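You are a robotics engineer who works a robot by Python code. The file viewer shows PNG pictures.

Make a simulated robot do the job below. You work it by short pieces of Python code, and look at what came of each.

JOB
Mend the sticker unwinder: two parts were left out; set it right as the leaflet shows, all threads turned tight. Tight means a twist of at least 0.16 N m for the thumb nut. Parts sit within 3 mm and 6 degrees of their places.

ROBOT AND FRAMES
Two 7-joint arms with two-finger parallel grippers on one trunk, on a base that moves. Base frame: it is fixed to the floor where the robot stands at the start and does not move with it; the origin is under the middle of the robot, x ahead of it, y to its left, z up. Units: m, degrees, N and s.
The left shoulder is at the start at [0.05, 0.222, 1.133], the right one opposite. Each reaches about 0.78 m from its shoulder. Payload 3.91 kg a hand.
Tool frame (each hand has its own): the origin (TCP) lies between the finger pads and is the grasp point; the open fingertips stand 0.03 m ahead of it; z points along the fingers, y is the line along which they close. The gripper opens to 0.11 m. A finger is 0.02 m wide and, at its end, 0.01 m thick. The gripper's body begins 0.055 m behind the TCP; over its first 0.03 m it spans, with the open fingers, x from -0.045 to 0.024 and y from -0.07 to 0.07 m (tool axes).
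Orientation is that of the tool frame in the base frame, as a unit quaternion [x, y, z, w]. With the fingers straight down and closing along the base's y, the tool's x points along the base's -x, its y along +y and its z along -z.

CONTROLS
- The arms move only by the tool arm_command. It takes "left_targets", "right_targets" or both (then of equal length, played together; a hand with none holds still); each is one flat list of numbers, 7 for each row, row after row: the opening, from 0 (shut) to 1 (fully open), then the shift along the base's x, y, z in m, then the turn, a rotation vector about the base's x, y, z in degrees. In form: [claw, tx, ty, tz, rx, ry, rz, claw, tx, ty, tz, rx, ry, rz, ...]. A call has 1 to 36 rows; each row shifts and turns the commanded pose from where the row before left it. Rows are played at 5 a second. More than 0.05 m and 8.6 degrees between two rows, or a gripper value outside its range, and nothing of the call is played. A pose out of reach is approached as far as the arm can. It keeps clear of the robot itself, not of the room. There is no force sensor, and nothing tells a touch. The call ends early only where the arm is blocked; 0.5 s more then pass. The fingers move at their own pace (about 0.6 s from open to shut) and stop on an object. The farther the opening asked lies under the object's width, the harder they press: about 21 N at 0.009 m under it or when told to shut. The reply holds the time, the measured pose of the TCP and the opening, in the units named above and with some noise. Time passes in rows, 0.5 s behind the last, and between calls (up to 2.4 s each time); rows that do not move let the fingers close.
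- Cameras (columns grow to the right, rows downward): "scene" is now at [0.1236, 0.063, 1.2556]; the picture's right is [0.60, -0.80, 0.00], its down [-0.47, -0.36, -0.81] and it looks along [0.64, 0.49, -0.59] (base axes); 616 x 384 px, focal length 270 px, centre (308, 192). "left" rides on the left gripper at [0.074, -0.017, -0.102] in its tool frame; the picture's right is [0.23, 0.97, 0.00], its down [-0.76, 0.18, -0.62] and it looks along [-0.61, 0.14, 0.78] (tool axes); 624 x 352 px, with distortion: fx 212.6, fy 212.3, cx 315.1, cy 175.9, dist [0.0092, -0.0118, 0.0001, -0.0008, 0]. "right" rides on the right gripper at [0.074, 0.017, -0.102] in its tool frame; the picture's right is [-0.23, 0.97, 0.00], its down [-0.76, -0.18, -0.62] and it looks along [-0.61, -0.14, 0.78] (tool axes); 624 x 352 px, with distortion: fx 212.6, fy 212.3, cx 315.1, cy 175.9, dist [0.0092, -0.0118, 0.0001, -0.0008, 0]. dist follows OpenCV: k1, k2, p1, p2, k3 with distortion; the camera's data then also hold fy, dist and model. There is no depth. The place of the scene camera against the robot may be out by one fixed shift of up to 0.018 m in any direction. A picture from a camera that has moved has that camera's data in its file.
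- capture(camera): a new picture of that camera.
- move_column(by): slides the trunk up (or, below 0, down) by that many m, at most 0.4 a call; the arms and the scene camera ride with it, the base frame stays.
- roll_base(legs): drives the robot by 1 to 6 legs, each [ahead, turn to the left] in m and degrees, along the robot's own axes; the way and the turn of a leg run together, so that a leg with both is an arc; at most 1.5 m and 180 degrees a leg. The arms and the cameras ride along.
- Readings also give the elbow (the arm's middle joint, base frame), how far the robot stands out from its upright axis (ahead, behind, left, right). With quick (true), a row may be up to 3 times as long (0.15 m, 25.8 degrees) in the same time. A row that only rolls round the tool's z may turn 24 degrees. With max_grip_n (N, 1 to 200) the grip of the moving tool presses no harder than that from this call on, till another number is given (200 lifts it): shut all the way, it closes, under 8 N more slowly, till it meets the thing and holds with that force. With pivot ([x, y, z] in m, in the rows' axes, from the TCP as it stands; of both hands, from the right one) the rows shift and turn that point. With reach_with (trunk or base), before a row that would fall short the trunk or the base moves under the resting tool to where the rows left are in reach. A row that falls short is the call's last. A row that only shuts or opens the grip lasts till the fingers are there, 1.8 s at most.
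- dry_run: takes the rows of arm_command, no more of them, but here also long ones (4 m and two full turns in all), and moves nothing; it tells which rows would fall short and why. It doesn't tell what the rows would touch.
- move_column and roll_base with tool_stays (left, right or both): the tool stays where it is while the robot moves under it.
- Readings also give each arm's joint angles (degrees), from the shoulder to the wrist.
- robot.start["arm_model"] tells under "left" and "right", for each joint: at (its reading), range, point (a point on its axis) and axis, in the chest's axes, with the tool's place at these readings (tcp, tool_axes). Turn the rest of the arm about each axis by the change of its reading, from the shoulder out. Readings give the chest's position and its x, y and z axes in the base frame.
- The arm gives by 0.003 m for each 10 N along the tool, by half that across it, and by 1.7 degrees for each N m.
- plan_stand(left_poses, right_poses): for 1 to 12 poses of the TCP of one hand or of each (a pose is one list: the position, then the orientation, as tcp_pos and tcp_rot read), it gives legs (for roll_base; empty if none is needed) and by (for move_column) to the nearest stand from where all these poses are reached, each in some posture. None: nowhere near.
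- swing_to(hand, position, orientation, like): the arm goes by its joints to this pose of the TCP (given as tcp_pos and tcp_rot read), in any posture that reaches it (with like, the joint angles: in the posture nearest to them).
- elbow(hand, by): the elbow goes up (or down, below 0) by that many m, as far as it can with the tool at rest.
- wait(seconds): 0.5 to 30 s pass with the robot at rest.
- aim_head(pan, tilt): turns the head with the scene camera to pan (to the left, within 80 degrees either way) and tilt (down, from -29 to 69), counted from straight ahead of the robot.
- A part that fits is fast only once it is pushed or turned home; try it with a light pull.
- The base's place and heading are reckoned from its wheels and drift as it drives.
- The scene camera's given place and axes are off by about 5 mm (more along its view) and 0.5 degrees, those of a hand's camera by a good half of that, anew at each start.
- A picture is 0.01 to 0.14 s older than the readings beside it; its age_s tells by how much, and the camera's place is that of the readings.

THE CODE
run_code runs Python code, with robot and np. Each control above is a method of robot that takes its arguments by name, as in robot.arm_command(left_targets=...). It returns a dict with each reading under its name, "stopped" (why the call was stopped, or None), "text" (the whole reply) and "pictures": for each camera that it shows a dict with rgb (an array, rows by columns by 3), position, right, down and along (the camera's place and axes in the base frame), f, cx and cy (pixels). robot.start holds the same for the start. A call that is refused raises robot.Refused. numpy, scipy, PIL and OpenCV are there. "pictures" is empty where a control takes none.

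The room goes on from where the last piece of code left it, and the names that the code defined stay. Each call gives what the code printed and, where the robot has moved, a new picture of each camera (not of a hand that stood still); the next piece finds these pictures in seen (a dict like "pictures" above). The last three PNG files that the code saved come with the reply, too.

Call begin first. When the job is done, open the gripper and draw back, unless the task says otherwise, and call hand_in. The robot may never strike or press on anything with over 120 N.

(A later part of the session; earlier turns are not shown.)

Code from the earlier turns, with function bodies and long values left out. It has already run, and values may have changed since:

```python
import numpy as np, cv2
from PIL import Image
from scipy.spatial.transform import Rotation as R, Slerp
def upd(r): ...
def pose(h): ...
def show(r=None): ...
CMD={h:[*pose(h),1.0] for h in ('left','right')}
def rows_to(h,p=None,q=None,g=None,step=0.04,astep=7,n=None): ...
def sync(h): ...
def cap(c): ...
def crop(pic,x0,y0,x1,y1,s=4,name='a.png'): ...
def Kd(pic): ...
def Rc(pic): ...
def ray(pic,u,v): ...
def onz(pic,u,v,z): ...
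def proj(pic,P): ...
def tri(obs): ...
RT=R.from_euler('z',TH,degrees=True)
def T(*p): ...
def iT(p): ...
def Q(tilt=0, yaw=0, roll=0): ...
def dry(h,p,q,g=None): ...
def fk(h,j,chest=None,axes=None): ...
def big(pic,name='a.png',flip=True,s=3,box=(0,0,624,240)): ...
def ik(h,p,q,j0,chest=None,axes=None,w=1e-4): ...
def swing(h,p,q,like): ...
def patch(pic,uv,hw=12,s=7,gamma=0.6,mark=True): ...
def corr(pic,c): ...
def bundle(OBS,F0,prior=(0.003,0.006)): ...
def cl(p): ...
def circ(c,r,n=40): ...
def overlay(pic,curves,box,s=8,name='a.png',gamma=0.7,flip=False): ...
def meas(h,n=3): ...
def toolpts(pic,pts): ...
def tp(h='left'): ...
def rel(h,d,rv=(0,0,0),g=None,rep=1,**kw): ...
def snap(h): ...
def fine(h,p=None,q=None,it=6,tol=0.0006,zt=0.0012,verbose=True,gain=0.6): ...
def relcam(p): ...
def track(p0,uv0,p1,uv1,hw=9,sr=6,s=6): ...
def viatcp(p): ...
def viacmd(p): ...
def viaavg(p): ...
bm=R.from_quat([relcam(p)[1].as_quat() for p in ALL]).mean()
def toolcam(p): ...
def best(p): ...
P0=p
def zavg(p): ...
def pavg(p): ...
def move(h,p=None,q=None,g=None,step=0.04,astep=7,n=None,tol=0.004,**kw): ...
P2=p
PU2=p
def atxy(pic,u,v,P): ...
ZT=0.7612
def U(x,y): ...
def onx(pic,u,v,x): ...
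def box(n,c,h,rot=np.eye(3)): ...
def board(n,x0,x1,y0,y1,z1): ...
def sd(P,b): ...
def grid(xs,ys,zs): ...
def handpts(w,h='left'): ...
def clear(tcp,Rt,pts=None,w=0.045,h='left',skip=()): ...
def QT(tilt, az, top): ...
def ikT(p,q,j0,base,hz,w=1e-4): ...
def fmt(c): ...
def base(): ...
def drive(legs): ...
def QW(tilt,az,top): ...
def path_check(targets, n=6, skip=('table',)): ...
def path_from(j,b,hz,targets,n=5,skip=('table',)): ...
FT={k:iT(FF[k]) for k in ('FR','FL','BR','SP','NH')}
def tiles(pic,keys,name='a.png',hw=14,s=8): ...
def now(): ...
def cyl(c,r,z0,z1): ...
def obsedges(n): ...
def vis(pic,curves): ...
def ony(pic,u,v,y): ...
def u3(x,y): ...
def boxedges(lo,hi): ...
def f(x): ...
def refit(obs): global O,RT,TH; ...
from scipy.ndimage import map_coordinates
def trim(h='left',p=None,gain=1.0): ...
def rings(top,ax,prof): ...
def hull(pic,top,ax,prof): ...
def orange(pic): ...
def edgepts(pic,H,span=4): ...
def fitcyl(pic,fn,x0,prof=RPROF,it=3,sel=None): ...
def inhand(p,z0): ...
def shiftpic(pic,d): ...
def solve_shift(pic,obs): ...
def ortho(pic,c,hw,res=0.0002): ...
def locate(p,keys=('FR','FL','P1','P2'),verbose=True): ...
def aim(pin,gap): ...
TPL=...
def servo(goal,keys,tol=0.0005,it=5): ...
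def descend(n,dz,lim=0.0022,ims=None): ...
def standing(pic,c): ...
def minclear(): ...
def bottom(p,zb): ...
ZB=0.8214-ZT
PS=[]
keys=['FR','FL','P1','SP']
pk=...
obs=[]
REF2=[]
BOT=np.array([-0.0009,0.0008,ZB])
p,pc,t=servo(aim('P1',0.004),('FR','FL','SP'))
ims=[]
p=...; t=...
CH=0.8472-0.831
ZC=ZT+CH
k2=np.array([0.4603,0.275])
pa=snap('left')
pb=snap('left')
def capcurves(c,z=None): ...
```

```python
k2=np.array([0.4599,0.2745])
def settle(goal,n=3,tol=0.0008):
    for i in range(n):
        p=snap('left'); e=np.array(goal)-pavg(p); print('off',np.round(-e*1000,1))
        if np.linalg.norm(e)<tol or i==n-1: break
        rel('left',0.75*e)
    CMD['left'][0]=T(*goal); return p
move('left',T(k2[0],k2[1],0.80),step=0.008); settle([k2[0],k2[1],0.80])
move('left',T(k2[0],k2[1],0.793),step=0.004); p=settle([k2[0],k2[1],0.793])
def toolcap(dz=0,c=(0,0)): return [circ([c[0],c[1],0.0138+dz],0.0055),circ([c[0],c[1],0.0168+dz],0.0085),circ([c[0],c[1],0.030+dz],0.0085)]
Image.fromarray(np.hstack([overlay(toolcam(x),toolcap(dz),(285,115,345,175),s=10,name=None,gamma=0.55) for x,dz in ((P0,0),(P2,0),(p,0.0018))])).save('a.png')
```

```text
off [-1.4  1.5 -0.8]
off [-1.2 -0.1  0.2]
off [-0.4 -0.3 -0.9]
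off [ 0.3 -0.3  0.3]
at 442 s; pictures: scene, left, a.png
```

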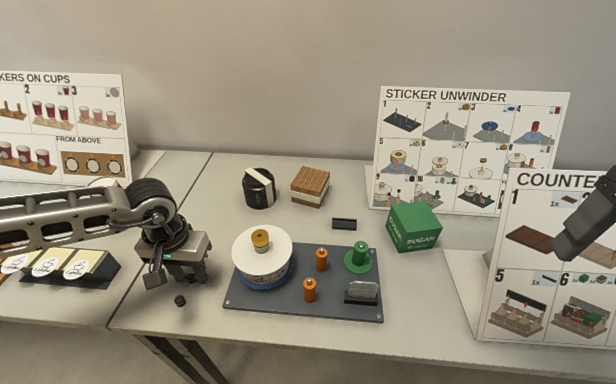

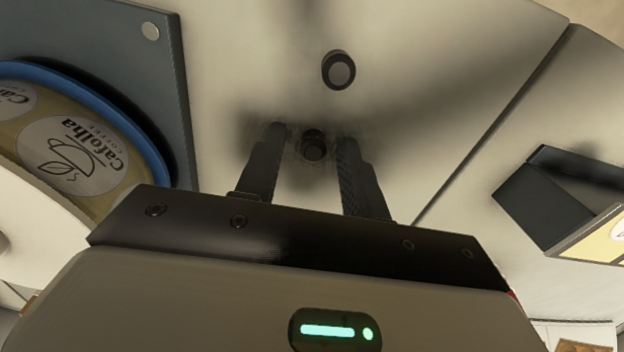

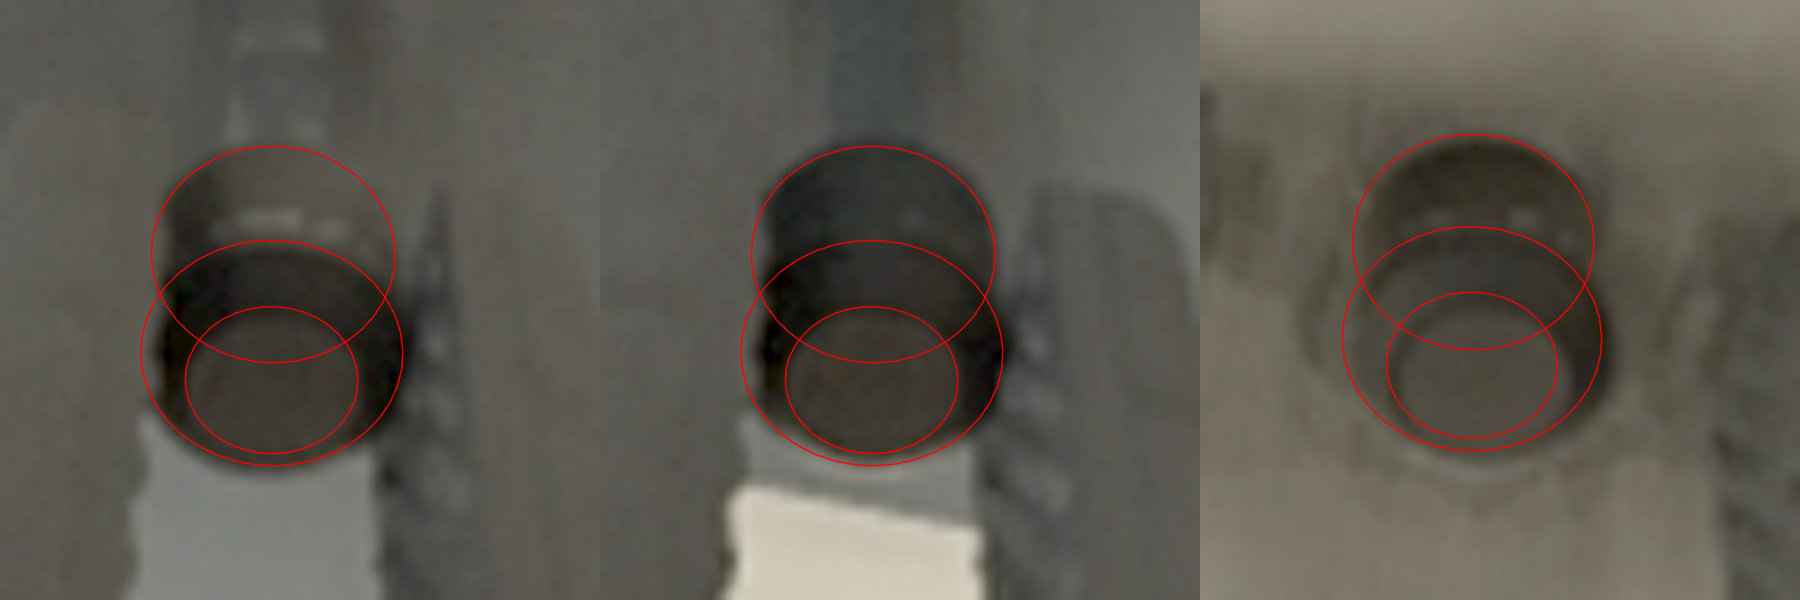

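```python
rel('left',(0,0,0),g=0.22); rel('left',(0,0,0),g=0,max_grip_n=7); rel('left',(0,0,0),g=0,max_grip_n=200); C0=snap('left'); print(C0['w'],pavg(C0))
ZB=zavg(C0)-ZT
move('left',T(k2[0],k2[1],0.83),step=0.015); move('left',T(k2[0],k2[1],0.945))
BOT=np.array([-0.0006,0.0006,ZB])
move('left',T(*aim('P2',0.07))); move('left',T(*aim('P2',0.028)),step=0.02); trim(); p=snap('left'); t,pc=locate(p,('FL','SP','P1','FR')); print('want',aim('P2',0.028)*1000)
im1=overlay(toolcam(p),toolcap(ZB-0.03,BOT[:2]),(285,100,345,175),s=10,name=None,gamma=0.55)
im2=overlay(pc,[circ(T(FT['P2']),0.004)],(285,100,345,175),s=10,name=None,gamma=0.55)
im3=overlay(toolcam(PU2),toolcap(0,(0.0004,0.0005)),(285,100,345,175),s=10,name=None,gamma=0.55)
Image.fromarray(np.hstack([im1,im2,im3])).save('a.png')
```

```text
0.0171 [0.4601 0.2743 0.7933]
trim [-0.   0.4  0.1] [-0.11 -0.02 -0.14]
[('FL', 0.93, [2.2, 0.8]), ('SP', 0.87, [1.0, 0.4]), ('P1', 0.75, [1.2, 0.6])] shift [-1.4 -0.5  0.2] rms 0.5 tcp [499.6  10.2 900.1]
want [500.9     11.1    899.7738]
at 451 s; pictures: scene, left, a.png
```

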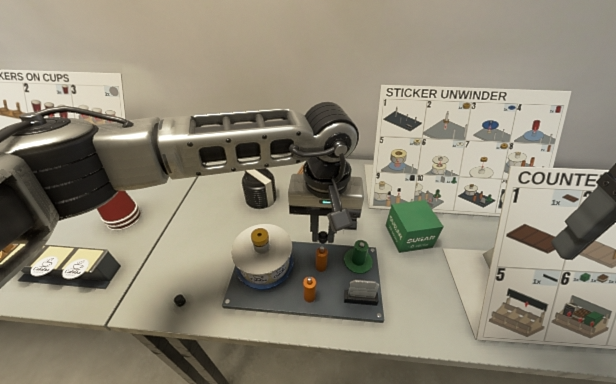

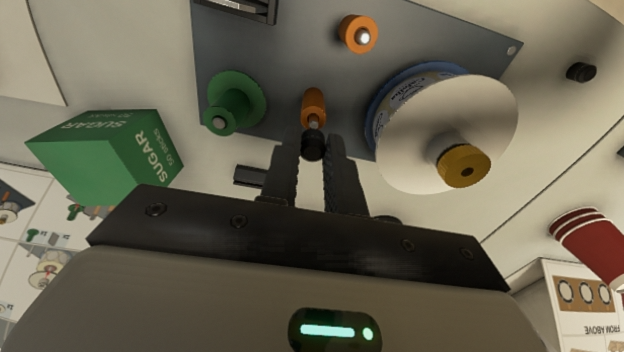

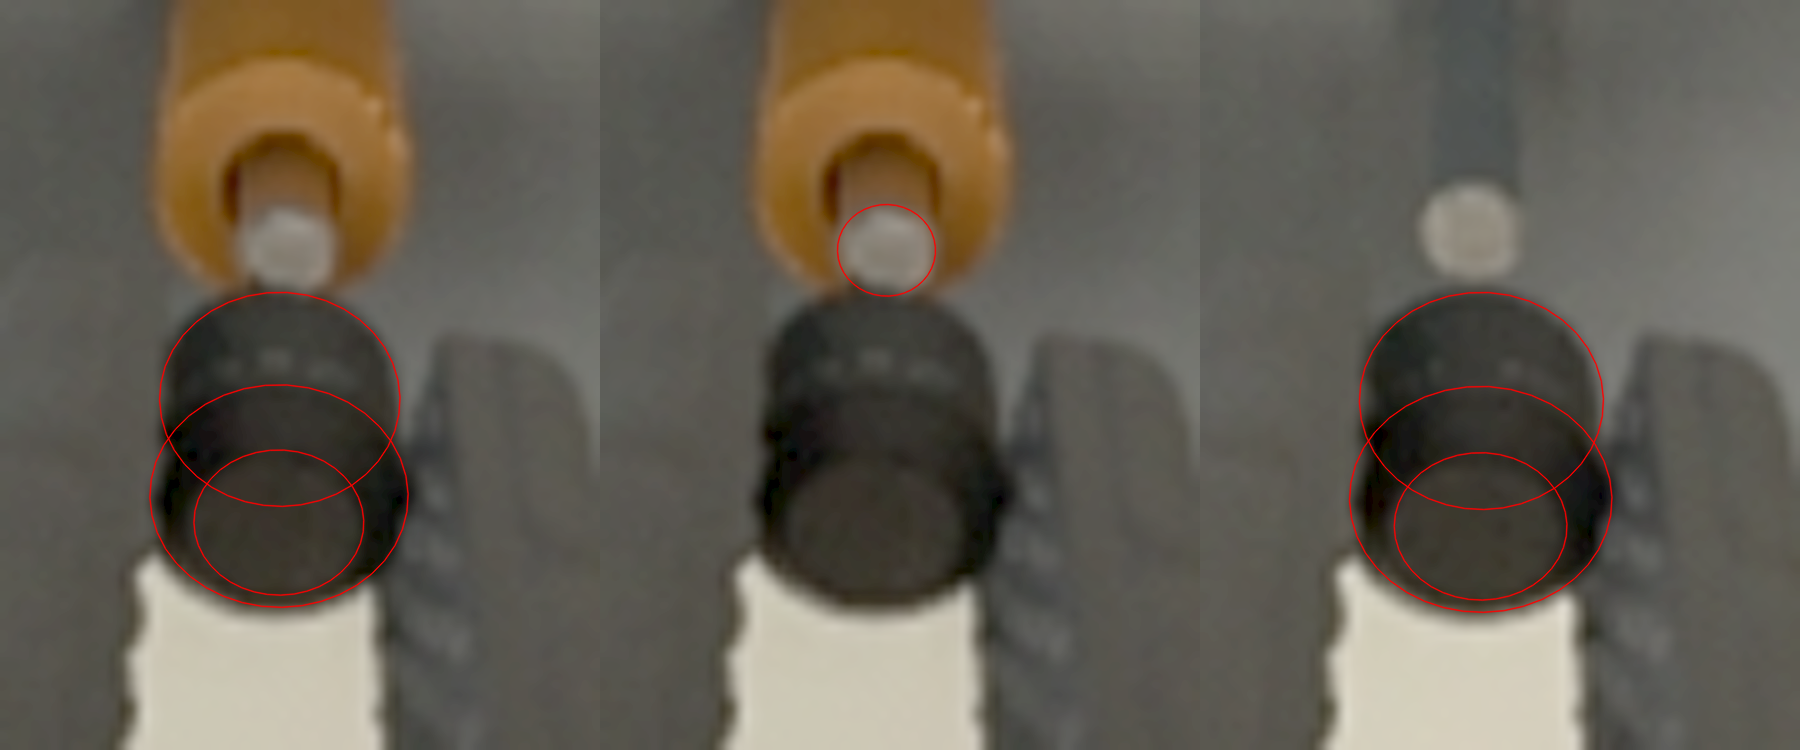

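```python
move('left',T(*aim('P2',0.003))+RT.apply([0.0012,0.0007,0]),step=0.01)
p,pc,t=servo(aim('P2',0.003),('FL','SP','P1'),tol=0.0004,it=6)
ims=[]; p=descend(9,0.002,lim=0.0035,ims=ims); t,_=locate(p,('FL','SP','P1'))
Image.fromarray(np.hstack(ims[::2]+ims[-1:])).save('a.png')
```

```text
[('FL', 0.91, [1.6, -0.6]), ('SP', 0.85, [-0.2, 1.0]), ('P1', 0.72, [0.6, 0.6])] shift [-0.9 -0.7  1.5] rms 0.53 tcp [501.1  12.1 875.3]
  err [0.2 1.  0.5] ang [0.   0.   0.14]
[('FL', 0.92, [1.6, 0.0]), ('SP', 0.86, [-0.4, 1.4]), ('P1', 0.71, [0.6, 0.8])] shift [-0.8 -1.   1.5] rms 0.51 tcp [501.2  11.9 875.4]
  err [0.3 0.8 0.7] ang [ 0.11 -0.02  0.14]
[('FL', 0.91, [1.2, -0.6]), ('SP', 0.87, [0.0, 0.0]), ('P1', 0.73, [0.4, 0.0])] shift [-0.6  0.   0.7] rms 0.45 tcp [501.2  11.  874.4]
  err [ 0.3 -0.1 -0.4] ang [0.   0.   0.14]
cmd [501.2  11.  872.4] meas [502.3  10.5 872.8] lag 0.4
cmd [501.2  11.  870.4] meas [501.3  11.6 869.7] lag -0.7
cmd [501.2  11.  868.4] meas [501.5  10.5 866.6] lag -1.8
cmd [501.2  11.  866.4] meas [501.8  11.6 864.8] lag -1.6
cmd [501.2  11.  864.4] meas [501.6  11.6 862.6] lag -1.8
cmd [501.2  11.  862.4] meas [501.8  11.6 862.2] lag -0.2
cmd [501.2  11.  860.4] meas [501.8  11.5 862.1] lag 1.7
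cmd [501.2  11.  858.4] meas [501.4  10.9 862. ] lag 3.6
lagging
[('FL', 0.91, [0.8, -1.2]), ('SP', 0.86, [0.4, 0.0]), ('P1', 0.72, [0.4, -0.2])] shift [-0.6  0.2  0.7] rms 0.32 tcp [500.8  11.1 862.7]
at 462 s; pictures: scene, left, a.png
```

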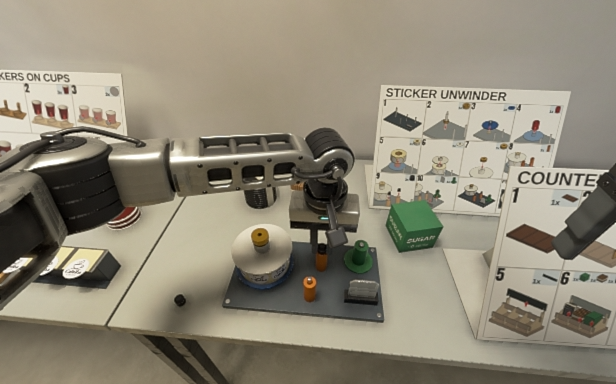

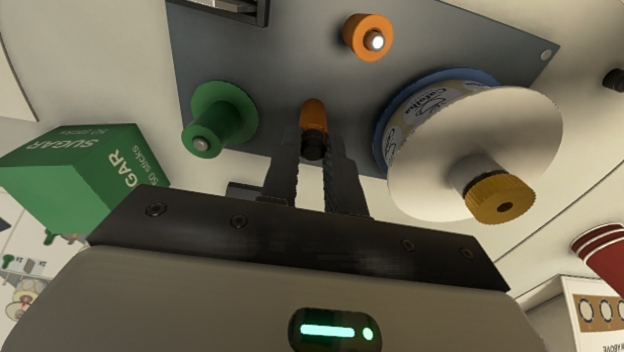

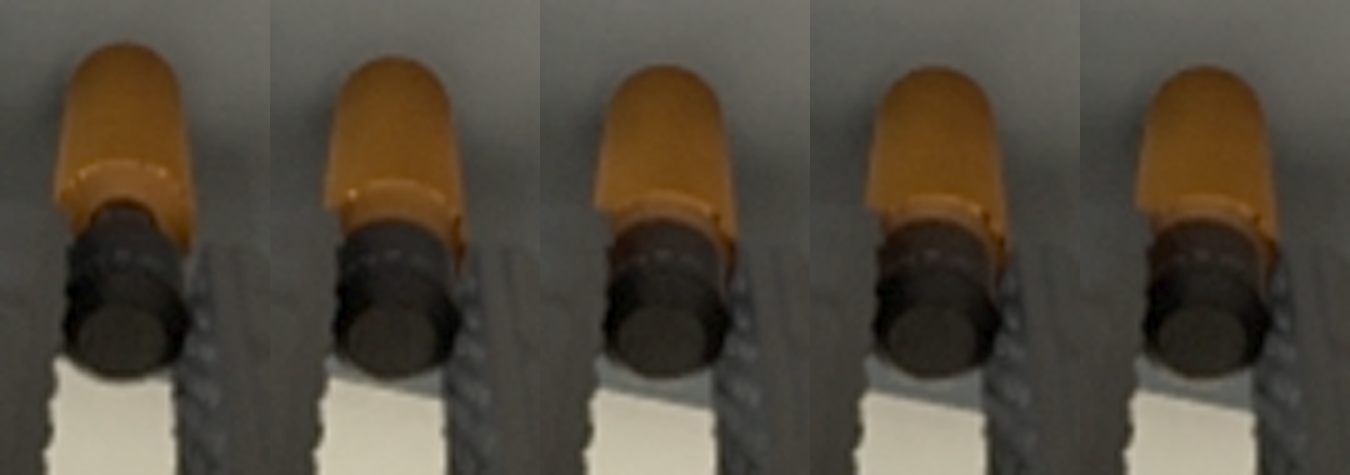

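```python
rel('left',(0,0,0.004)); rel('left',(0,0,0),g=0.3); move('left',CMD['left'][0]+[0,0,0.04],step=0.015); move('left',T(0.49,0.03,0.945),Q(0),g=0.34)
k1=iT(onz(best(pb),329.5,68,ZC))[:2]; print(k1)
k1=np.array([0.410,0.275])
move('left',T(k1[0],k1[1],0.945)); move('left',T(k1[0],k1[1],0.83),step=0.025); pa=snap('left')
move('left',T(k1[0],k1[1],0.812),step=0.01); pb1=settle([k1[0],k1[1],0.812]); now()
Image.fromarray(np.hstack([overlay(best(x),capcurves(k1),(280,100,350,170),s=10,name=None,gamma=0.55) for x in (pa,pb1)])).save('a.png')
```

```text
[0.4113 0.2771]
off [ 0.8  0.6 -0.2]
off [-0.1 -0.1 -1.3]
off [-0.6 -0.8  0.2]
[  66.   63.  -93.  113. -110.   72. -126.] tcp [409.6 274.3 811.8] elbow [0.2349 0.4829 1.0968] [(0.02, 'reel', 'body'), (0.141, 'cup', 'body'), (0.16, 'pins', 'body')]
at 472 s; pictures: scene, left, a.png
```

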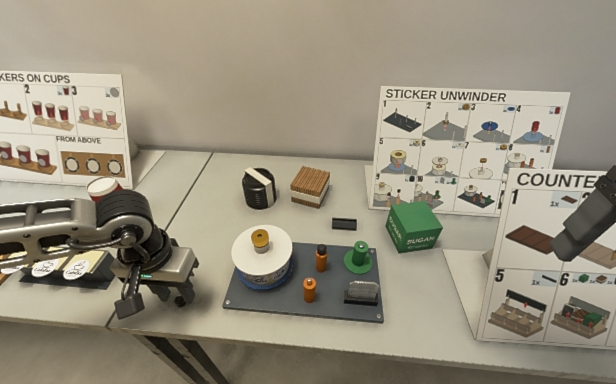

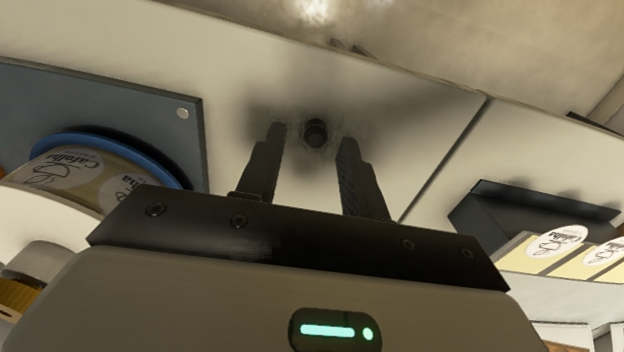

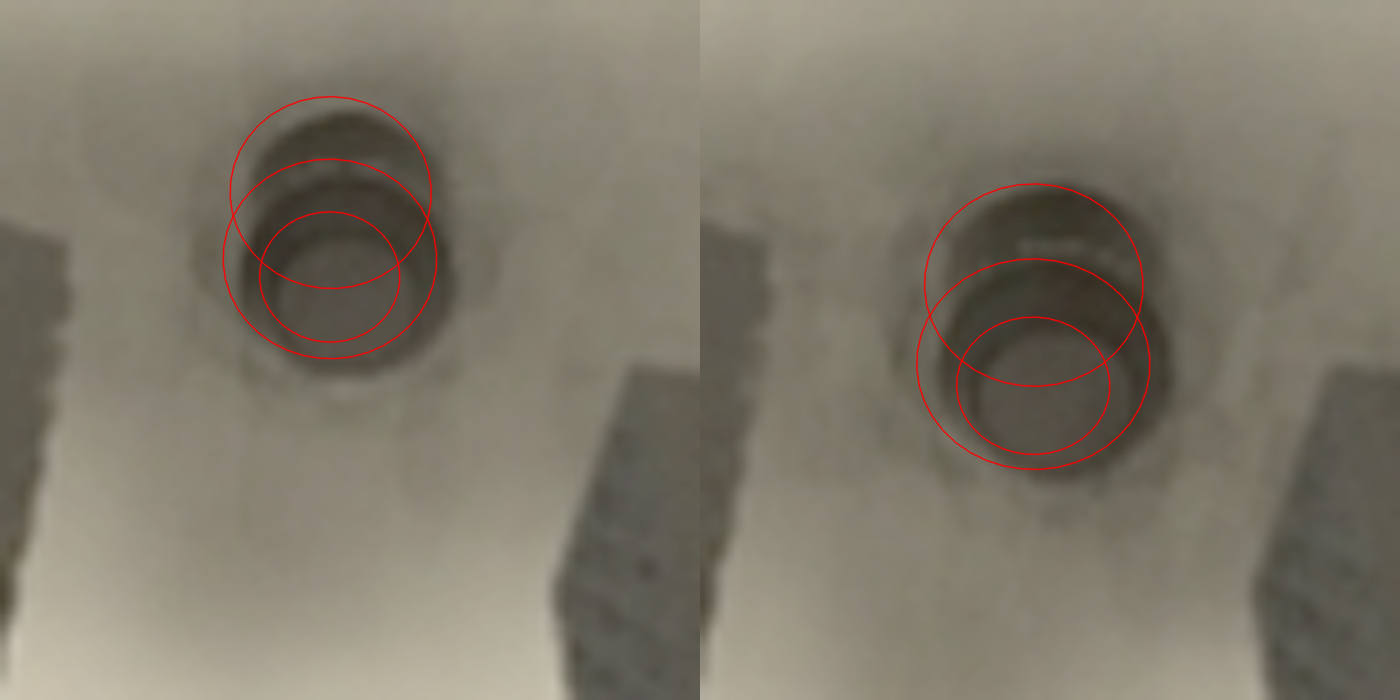

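```python
k1=np.array([0.4107,0.2763])
move('left',T(k1[0],k1[1],0.793),step=0.006); p=settle([k1[0],k1[1],0.793])
rel('left',(0,0,0),g=0.22); rel('left',(0,0,0),g=0,max_grip_n=7); rel('left',(0,0,0),g=0,max_grip_n=200); C0=snap('left'); print(C0['w'],pavg(C0))
assert C0['w']>0.015
ZB=zavg(C0)-ZT
move('left',T(k1[0],k1[1],0.83),step=0.015); move('left',T(k1[0],k1[1],0.945))
BOT=np.array([0.0,0.0006,ZB])
move('left',T(*aim('P1',0.07))); move('left',T(*aim('P1',0.028)),step=0.02); trim(); p=snap('left'); t,pc=locate(p,('FL','SP','FR')); print('want',aim('P1',0.028)*1000)
im1=overlay(toolcam(p),toolcap(ZB-0.03,BOT[:2]),(285,100,345,175),s=10,name=None,gamma=0.55)
im2=overlay(pc,[circ(T(FT['P1']),0.004)],(285,100,345,175),s=10,name=None,gamma=0.55)
Image.fromarray(np.hstack([im1,im2])).save('a.png')
```

```text
off [1.8 0.  0.9]
off [ 1.1 -0.3 -0.5]
off [-0.2 -1.  -0.7]
0.0171 [0.4105 0.2753 0.7923]
OFF [-0.0042 -0.0026  0.0005] 0.26954598887886533
trim [1.  0.7 0. ] [ 0.18 -0.32  0.08]
[('FL', 0.98, [0.2, 0.4]), ('SP', 0.97, [0.6, 0.6]), ('FR', 0.98, [0.6, 0.6])] shift [-0.5 -0.6  0. ] rms 0.14 tcp [434.6  30.2 899.4]
want [436.1     29.9    898.7839]
at 486 s; pictures: scene, left, a.png
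```

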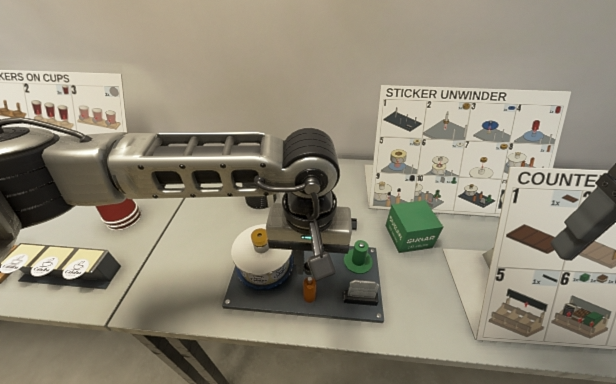

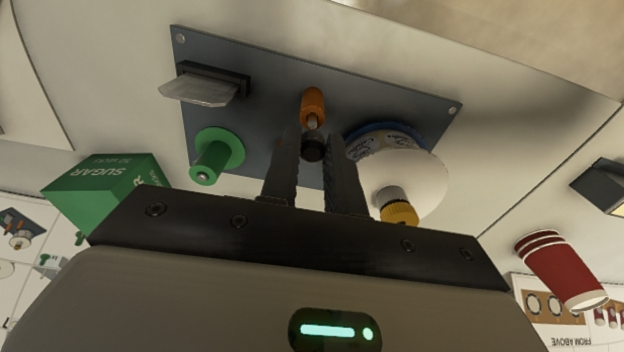

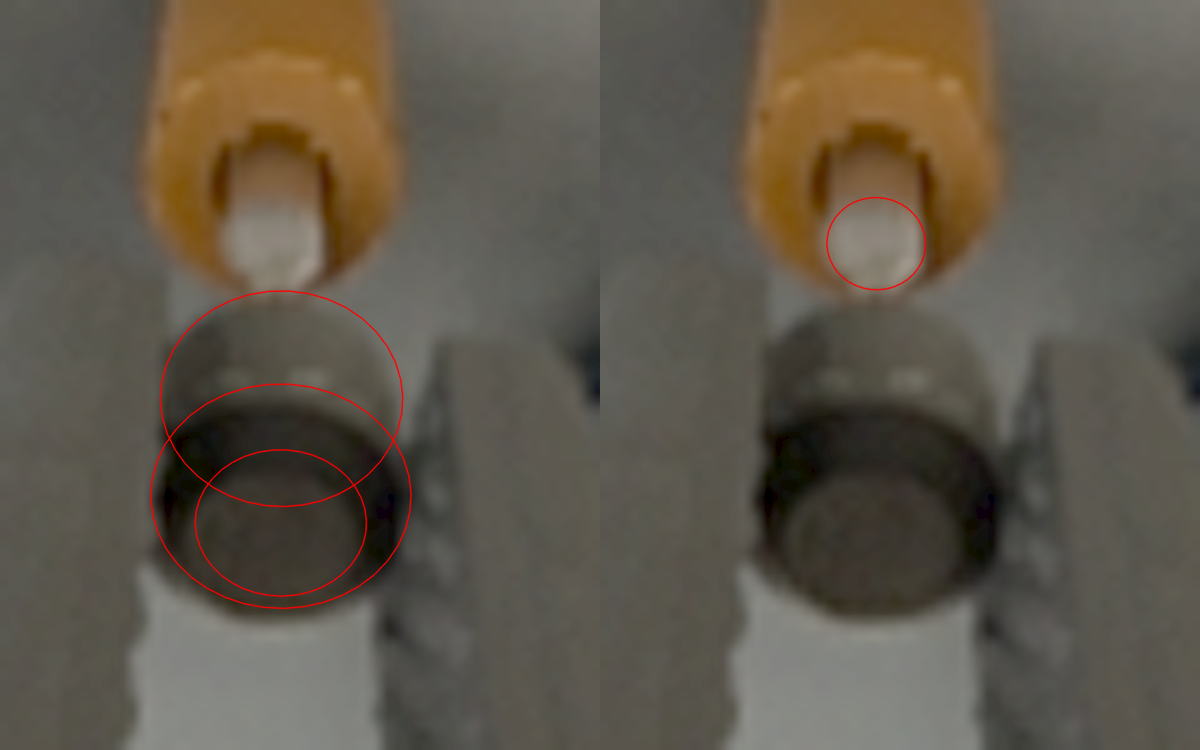

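```python
BOT=np.array([-0.0009,0.0005,ZB])
move('left',T(*aim('P1',0.003))+RT.apply([0.001,0,0]),step=0.01)
p,pc,t=servo(aim('P1',0.003),('FL','SP','FR'),tol=0.0004,it=7)
ims=[]; p=descend(10,0.002,lim=0.004,ims=ims); t,_=locate(p,('FL','SP','FR')); print('expected',0.831+ZB)
Image.fromarray(np.hstack(ims[::2]+ims[-1:])).save('a.png')
```

```text
[('FL', 0.96, [0.4, -0.4]), ('FR', 0.96, [0.4, 1.0])] shift [-0.6 -0.4  1. ] rms 0.01 tcp [434.1  29.5 873.7]
  err [-1.1 -0.5 -0.1] ang [-0.04 -0.23  0.03]
[('FL', 0.97, [0.2, -0.2]), ('FR', 0.96, [0.4, 1.0])] shift [-0.5 -0.6  0.8] rms 0.08 tcp [435.   30.6 873.5]
  err [-0.2  0.6 -0.3] ang [-0.04 -0.23  0.03]
[('FL', 0.96, [0.2, 0.8]), ('FR', 0.96, [0.2, 1.0])] shift [-0.2 -0.9  0.1] rms 0.01 tcp [435.1  29.6 873.6]
  err [-0.1 -0.4 -0.2] ang [-0.04 -0.23  0.03]
[('FL', 0.97, [0.4, -0.4]), ('FR', 0.97, [0.4, 1.0])] shift [-0.6 -0.4  1. ] rms 0.01 tcp [435.5  30.1 874.6]
  err [0.3 0.1 0.8] ang [-0.04 -0.23  0.03]
cmd [435.5  30.1 872.6] meas [435.5  30.6 871.6] lag -1.0
cmd [435.5  30.1 870.6] meas [435.8  30.5 871.9] lag 1.3
cmd [435.5  30.1 868.6] meas [435.6  31.  867.7] lag -1.0
cmd [435.5  30.1 866.6] meas [436.3  30.6 865.9] lag -0.7
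cmd [435.5  30.1 864.6] meas [434.7  31.1 863.5] lag -1.1
cmd [435.5  30.1 862.6] meas [434.3  30.4 863. ] lag 0.4
cmd [435.5  30.1 860.6] meas [434.6  30.6 861.3] lag 0.7
cmd [435.5  30.1 858.6] meas [434.7  30.4 861.2] lag 2.5
cmd [435.5  30.1 856.6] meas [434.8  30.3 861. ] lag 4.4
lagging
[('FL', 0.95, [-0.8, -1.4]), ('FR', 0.96, [-1.0, 0.4])] shift [0.6 0.4 1.2] rms 0.1 tcp [435.4  30.6 862.3]
expected 0.8620839295861692
at 500 s; pictures: scene, left, a.png
```

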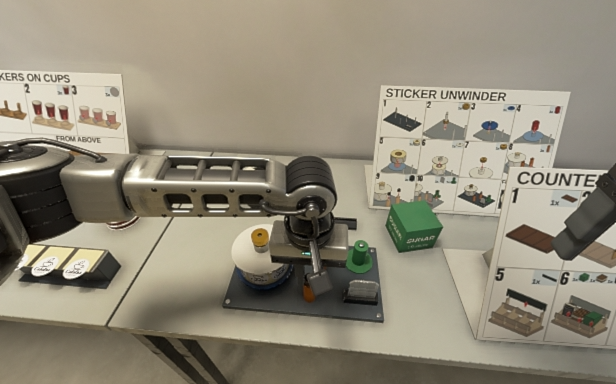

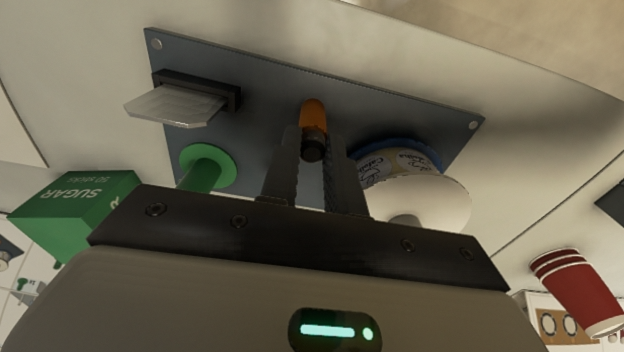

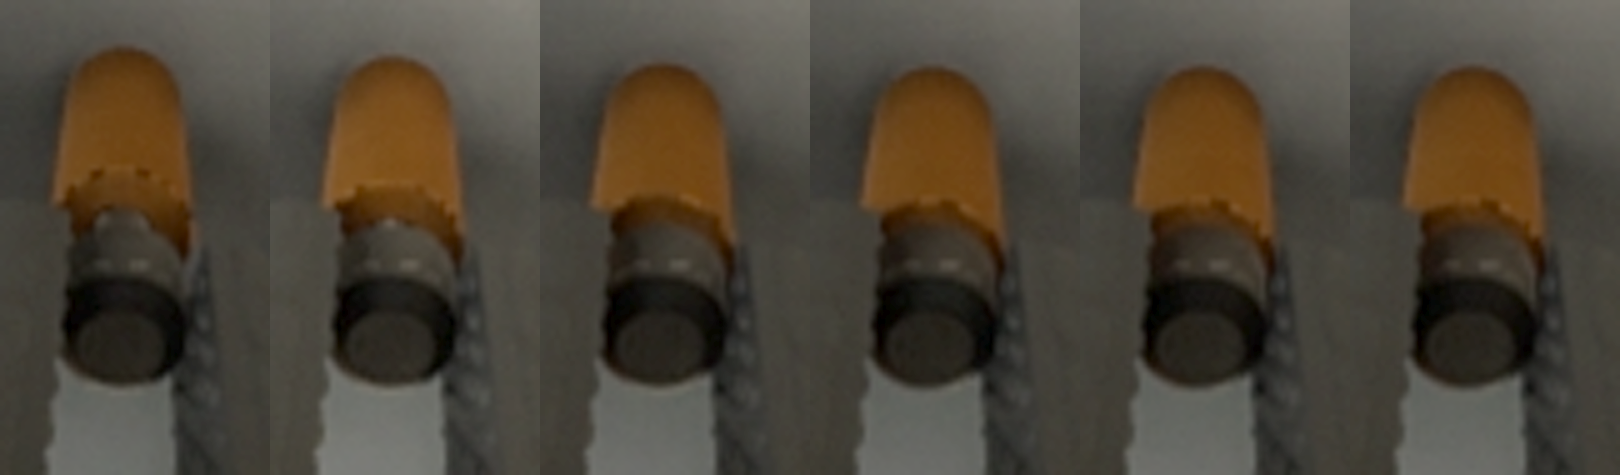

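```python
rel('left',(0,0,0.005)); rel('left',(0,0,0),g=0.3); move('left',CMD['left'][0]+[0,0,0.04],step=0.015); move('left',T(0.43,0.04,0.96),Q(0),g=0.34)
path_check([([0.38,0.07,0.97],QT(20,0,0)),([0.375,0.07,0.91],QT(48,0,0))])
```

```text
[0.38 0.07 0.97] [  86.   29.  -89.  133. -113.   97.  -77.] 0.0 elbow [0.3663 0.354  1.1406] [(0.052, 'reel', 'fing'), (0.089, 'pins', 'fing'), (0.193, 'sugar', 'fing')]
[0.375 0.07  0.91 ] [  79.   21. -114.  139. -159.  107.  -59.] 0.0 elbow [0.3743 0.3156 1.0946] [(0.037, 'reel', 'fing'), (0.043, 'pins', 'fing'), (0.217, 'sugar', 'fing')]
at 503 s; pictures: scene, left
```

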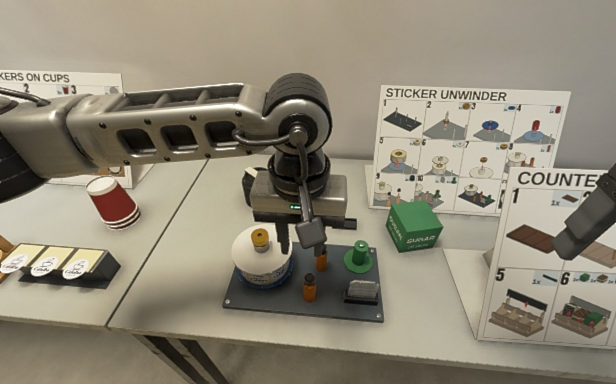

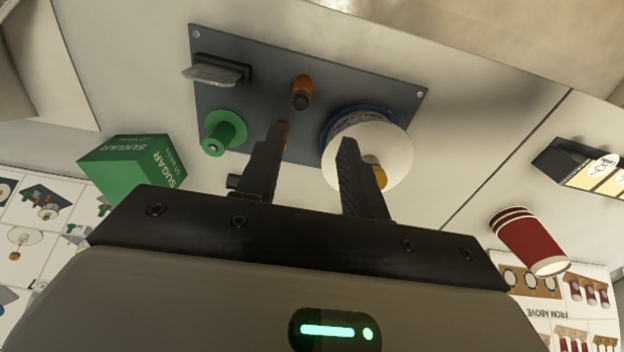

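```python
move('left',T(0.38,0.07,0.97),QW(20,0,0),g=1.0); move('left',T(0.38,0.075,0.912),QW(46,0,0),step=0.02); now(); E1=snap('left'); b=best(E1)
cv=[]
for k in ('P1','P2'): cv+=[circ(T(*FT[k][:2],0.8470),0.0055),circ(T(*FT[k][:2],0.7735),0.011)]
cv+=[circ(T(FT['NH']),0.0135)]
overlay(b,cv,(210,0,430,190),s=6,flip=True);
```

```text
[  84.   22. -116.  139. -155.  101.  -58.] tcp [381.8  75.8 911.1] elbow [0.375  0.3214 1.1207] [(0.03, 'reel', 'fing'), (0.042, 'pins', 'fing'), (0.192, 'sugar', 'fing')]
at 506 s; pictures: scene, left, a.png
```

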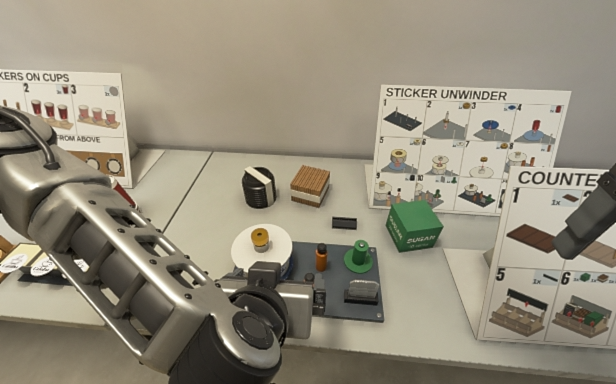

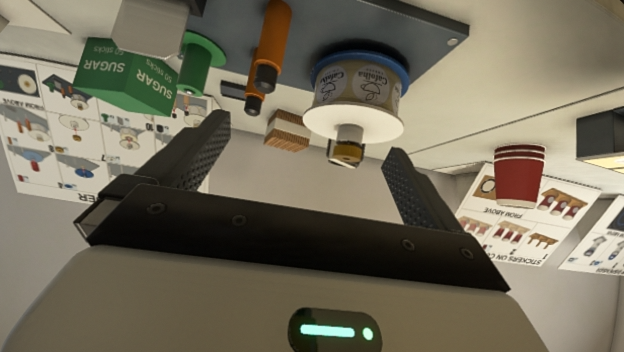

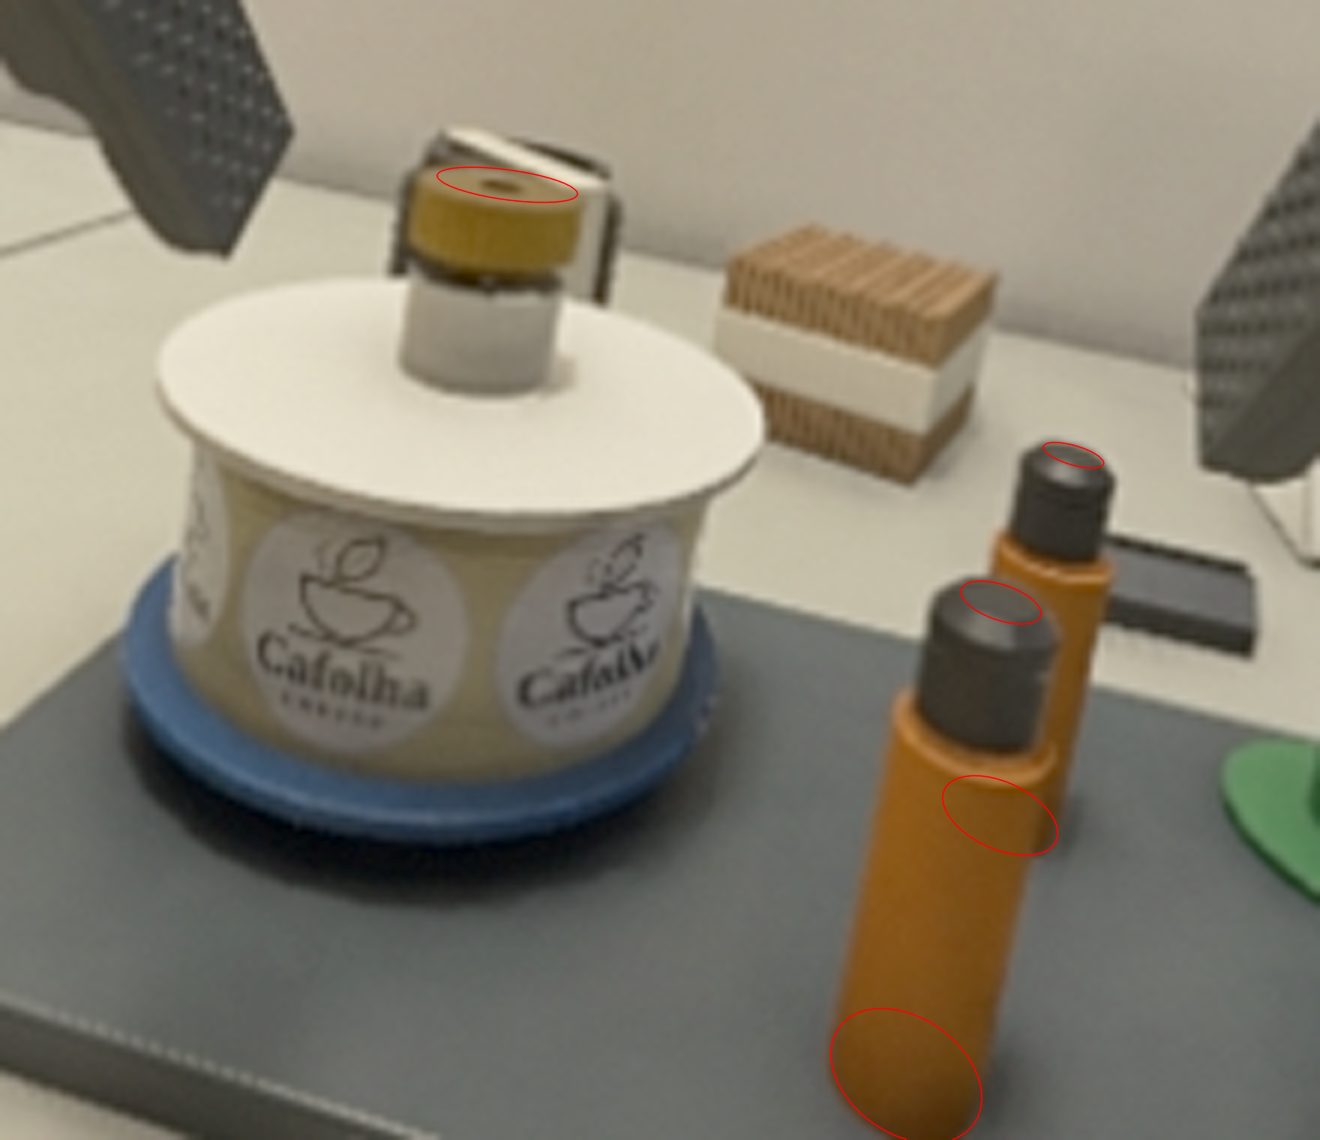

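```python
move('left',T(0.39,0.08,0.97),QW(20,0,0),step=0.02,g=0.5); nx,ny,nz=FT['NH']
move('left',T(nx,ny,0.96),Q(0)); move('left',T(nx,ny,0.93)); pa=settle([nx,ny,0.93])
move('left',None,Q(0,90),astep=10); pb=settle([nx,ny,0.93]); now()
def nutc(c): return [circ(T(c[0],c[1],0.8784),0.016),circ(T(c[0],c[1],0.8784),0.004),circ(T(c[0],c[1],0.8664),0.016)]
Image.fromarray(np.hstack([overlay(best(x),nutc(FT['NH']),(270,85,360,175),s=9,name=None) for x in (pa,pb)])).save('a.png')
```

```text
OFF [ 0.0027  0.0014 -0.0052] 0.2695453188297096
OFF [ 0.0028  0.0035 -0.0051] 0.3891398635392852
off [ 3.4  3.2 -5.3]
off [ 1.  -0.2  0.6]
off [-0.6 -0.8 -0.3]
off [-1.5 -1.6  2. ]
off [ 1.4 -0.7  0.3]
off [-1.3  0.6  1.1]
[ 86.  34. -93.  98. -94.  85. -25.] tcp [493.9 126.1 931.5] elbow [0.3525 0.3772 1.1469] [(0.021, 'reel', 'fing'), (0.092, 'pins', 'fing'), (0.145, 'lids', 'fing')]
at 520 s; pictures: scene, left, a.png
```

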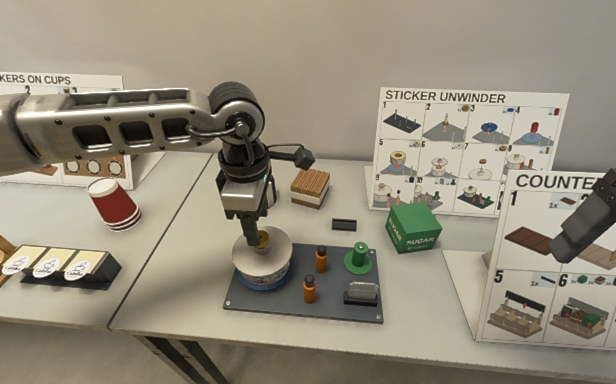

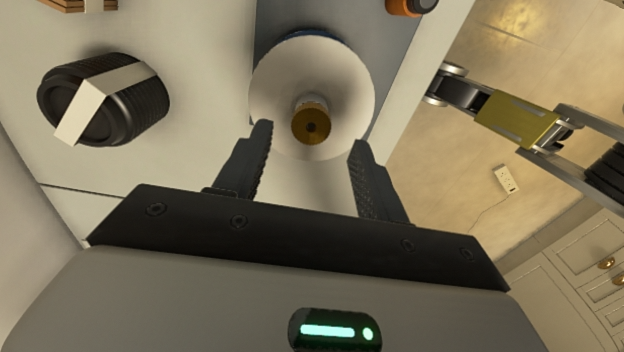

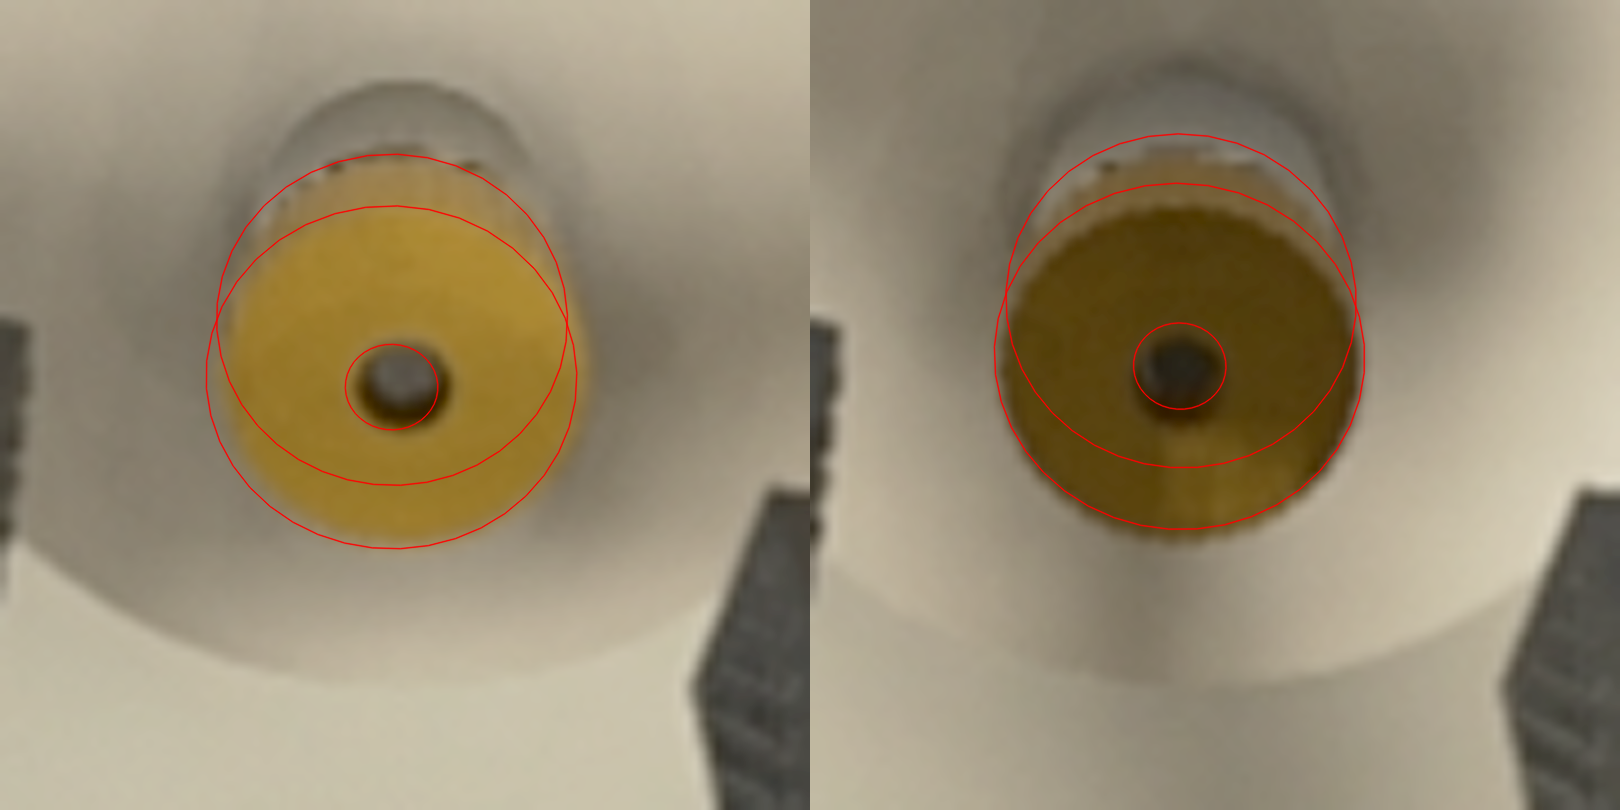

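```python
nc=np.array([0.4947,0.1266])
move('left',T(nc[0],nc[1],0.93),Q(0,20),astep=10,g=0.42); move('left',T(nc[0],nc[1],0.898),step=0.01); p=settle([nc[0],nc[1],0.898],n=4)
def yawlag(p):
    a=(p['q']*CMD['left'][1].inv()).as_rotvec(degrees=True)[2]
    b=(R.from_matrix(Rc(p))*bm.inv()*CMD['left'][1].inv()).as_rotvec(degrees=True)[2]
    return a,b
def twist(n,da,keep=None):
    L=[]
    for i in range(n):
        rel('left',(0,0,0),(0,0,da)); p=snap('left'); a,b=yawlag(p); L.append((a,b))
        if keep is not None: keep.append(p)
    L=np.array(L); print('lag tcp',np.round(L[:,0],2),'\nlag cam',np.round(L[:,1],2),'w',p['w'],'pos',np.round(pavg(p)*1000,1)); return L
NF=[]; Lfree=twist(8,-2,NF); Lback=twist(2,9); _=twist(1,-2)
overlay(best(NF[-1]),nutc(nc),(270,100,360,190),s=9);
```

```text
off [-2.1  0.5  0.8]
off [ 0.5 -0.7  1. ]
off [-1.5  0.7 -0.9]
off [ 0.6 -0.2  0. ]
lag tcp [-0.16 -0.23  0.21  0.29  0.26  0.12  0.12  0.23] 
lag cam [-0.18 -0.13  0.22  0.14  0.21  0.18  0.2   0.22] w 0.0466 pos [495.5 126.3 897.1]
lag tcp [ 0.02 -0.1 ] 
lag cam [-0.1  -0.01] w 0.0466 pos [495.2 125.7 897.5]
lag tcp [0.05] 
lag cam [-0.01] w 0.0466 pos [494.9 126.3 897.3]
at 538 s; pictures: scene, left, a.png
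```

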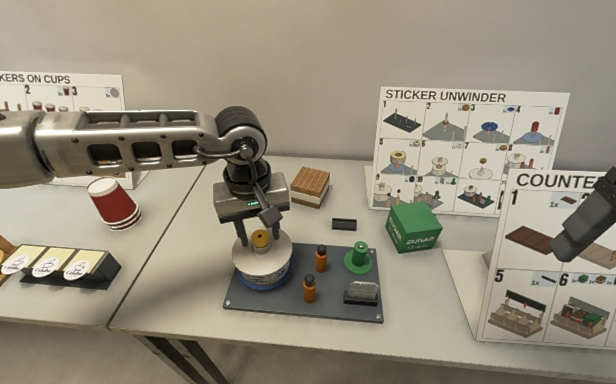

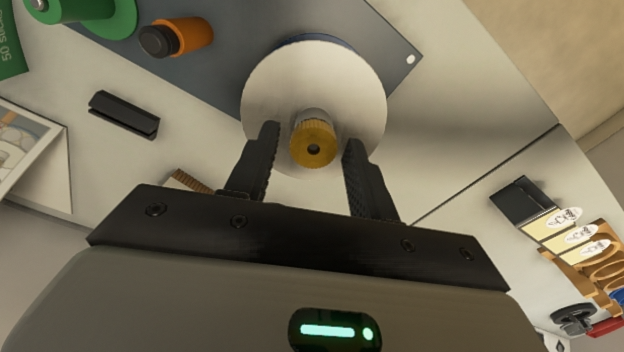

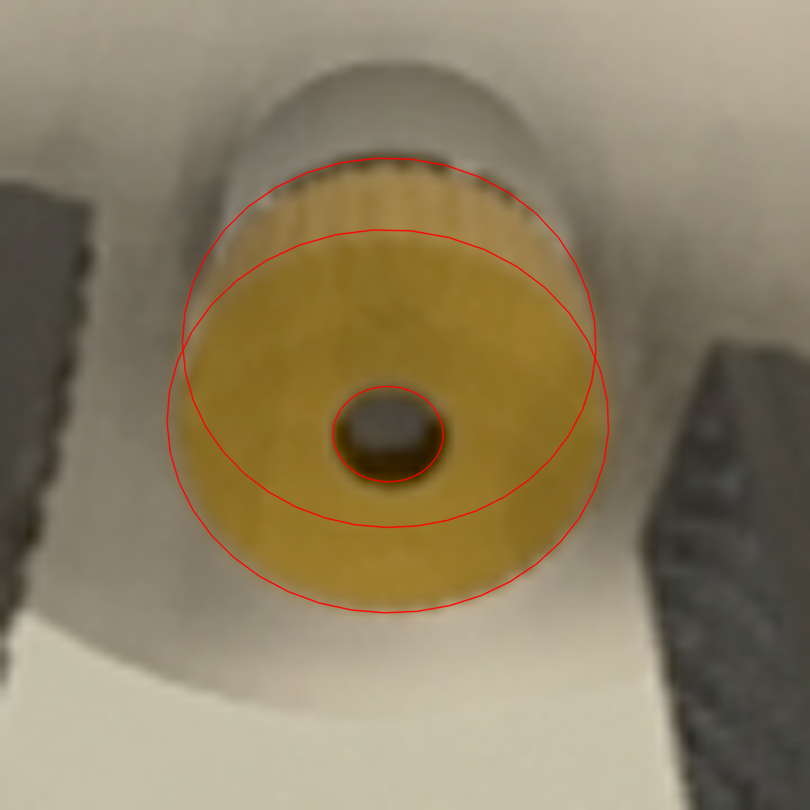

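```python
def knurl(p):
    tc=toolcam(p); a=np.radians(np.linspace(-40,40,321)); rows=[]
    for z in np.linspace(0.0215,0.0275,7):
        uv=proj(tc,np.c_[-0.0003+0.0155*np.cos(a),0.0004+0.0155*np.sin(a),np.full_like(a,z)])
        rows.append(map_coordinates(p['rgb'].astype(float).mean(2),[uv[:,1],uv[:,0]],order=3))
    s=np.mean(rows,0); from scipy.ndimage import gaussian_filter1d as gf
    return s-gf(s,20)
def kimg(ps): return np.vstack([np.tile(np.clip(128+25*knurl(p),0,255),(14,1)) for p in ps]).astype(np.uint8)
rel('left',(0,0,0),g=0.34); rel('left',(0,0,0),g=0,max_grip_n=8); p=snap('left'); print(p['w'],pavg(p),yawlag(p))
N8=[p]; L8=twist(10,-2,N8)
im=np.vstack([kimg(NF),np.zeros((6,321),np.uint8),kimg(N8)]); Image.fromarray(cv2.resize(im,None,fx=3,fy=3)).save('a.png')
```

```text
0.0311 [0.4946 0.1259 0.8969] (np.float64(-0.09761590560985539), np.float64(0.011934923331486153))
lag tcp [0.09 0.03 0.1  0.29 0.26 0.12 0.23 0.01 0.12 0.25] 
lag cam [-0.   -0.03  0.07  0.39  0.23 -0.01  0.3   0.    0.13  0.2 ] w 0.0316 pos [494.7 126.3 898.3]
at 549 s; pictures: scene, left, a.png
```

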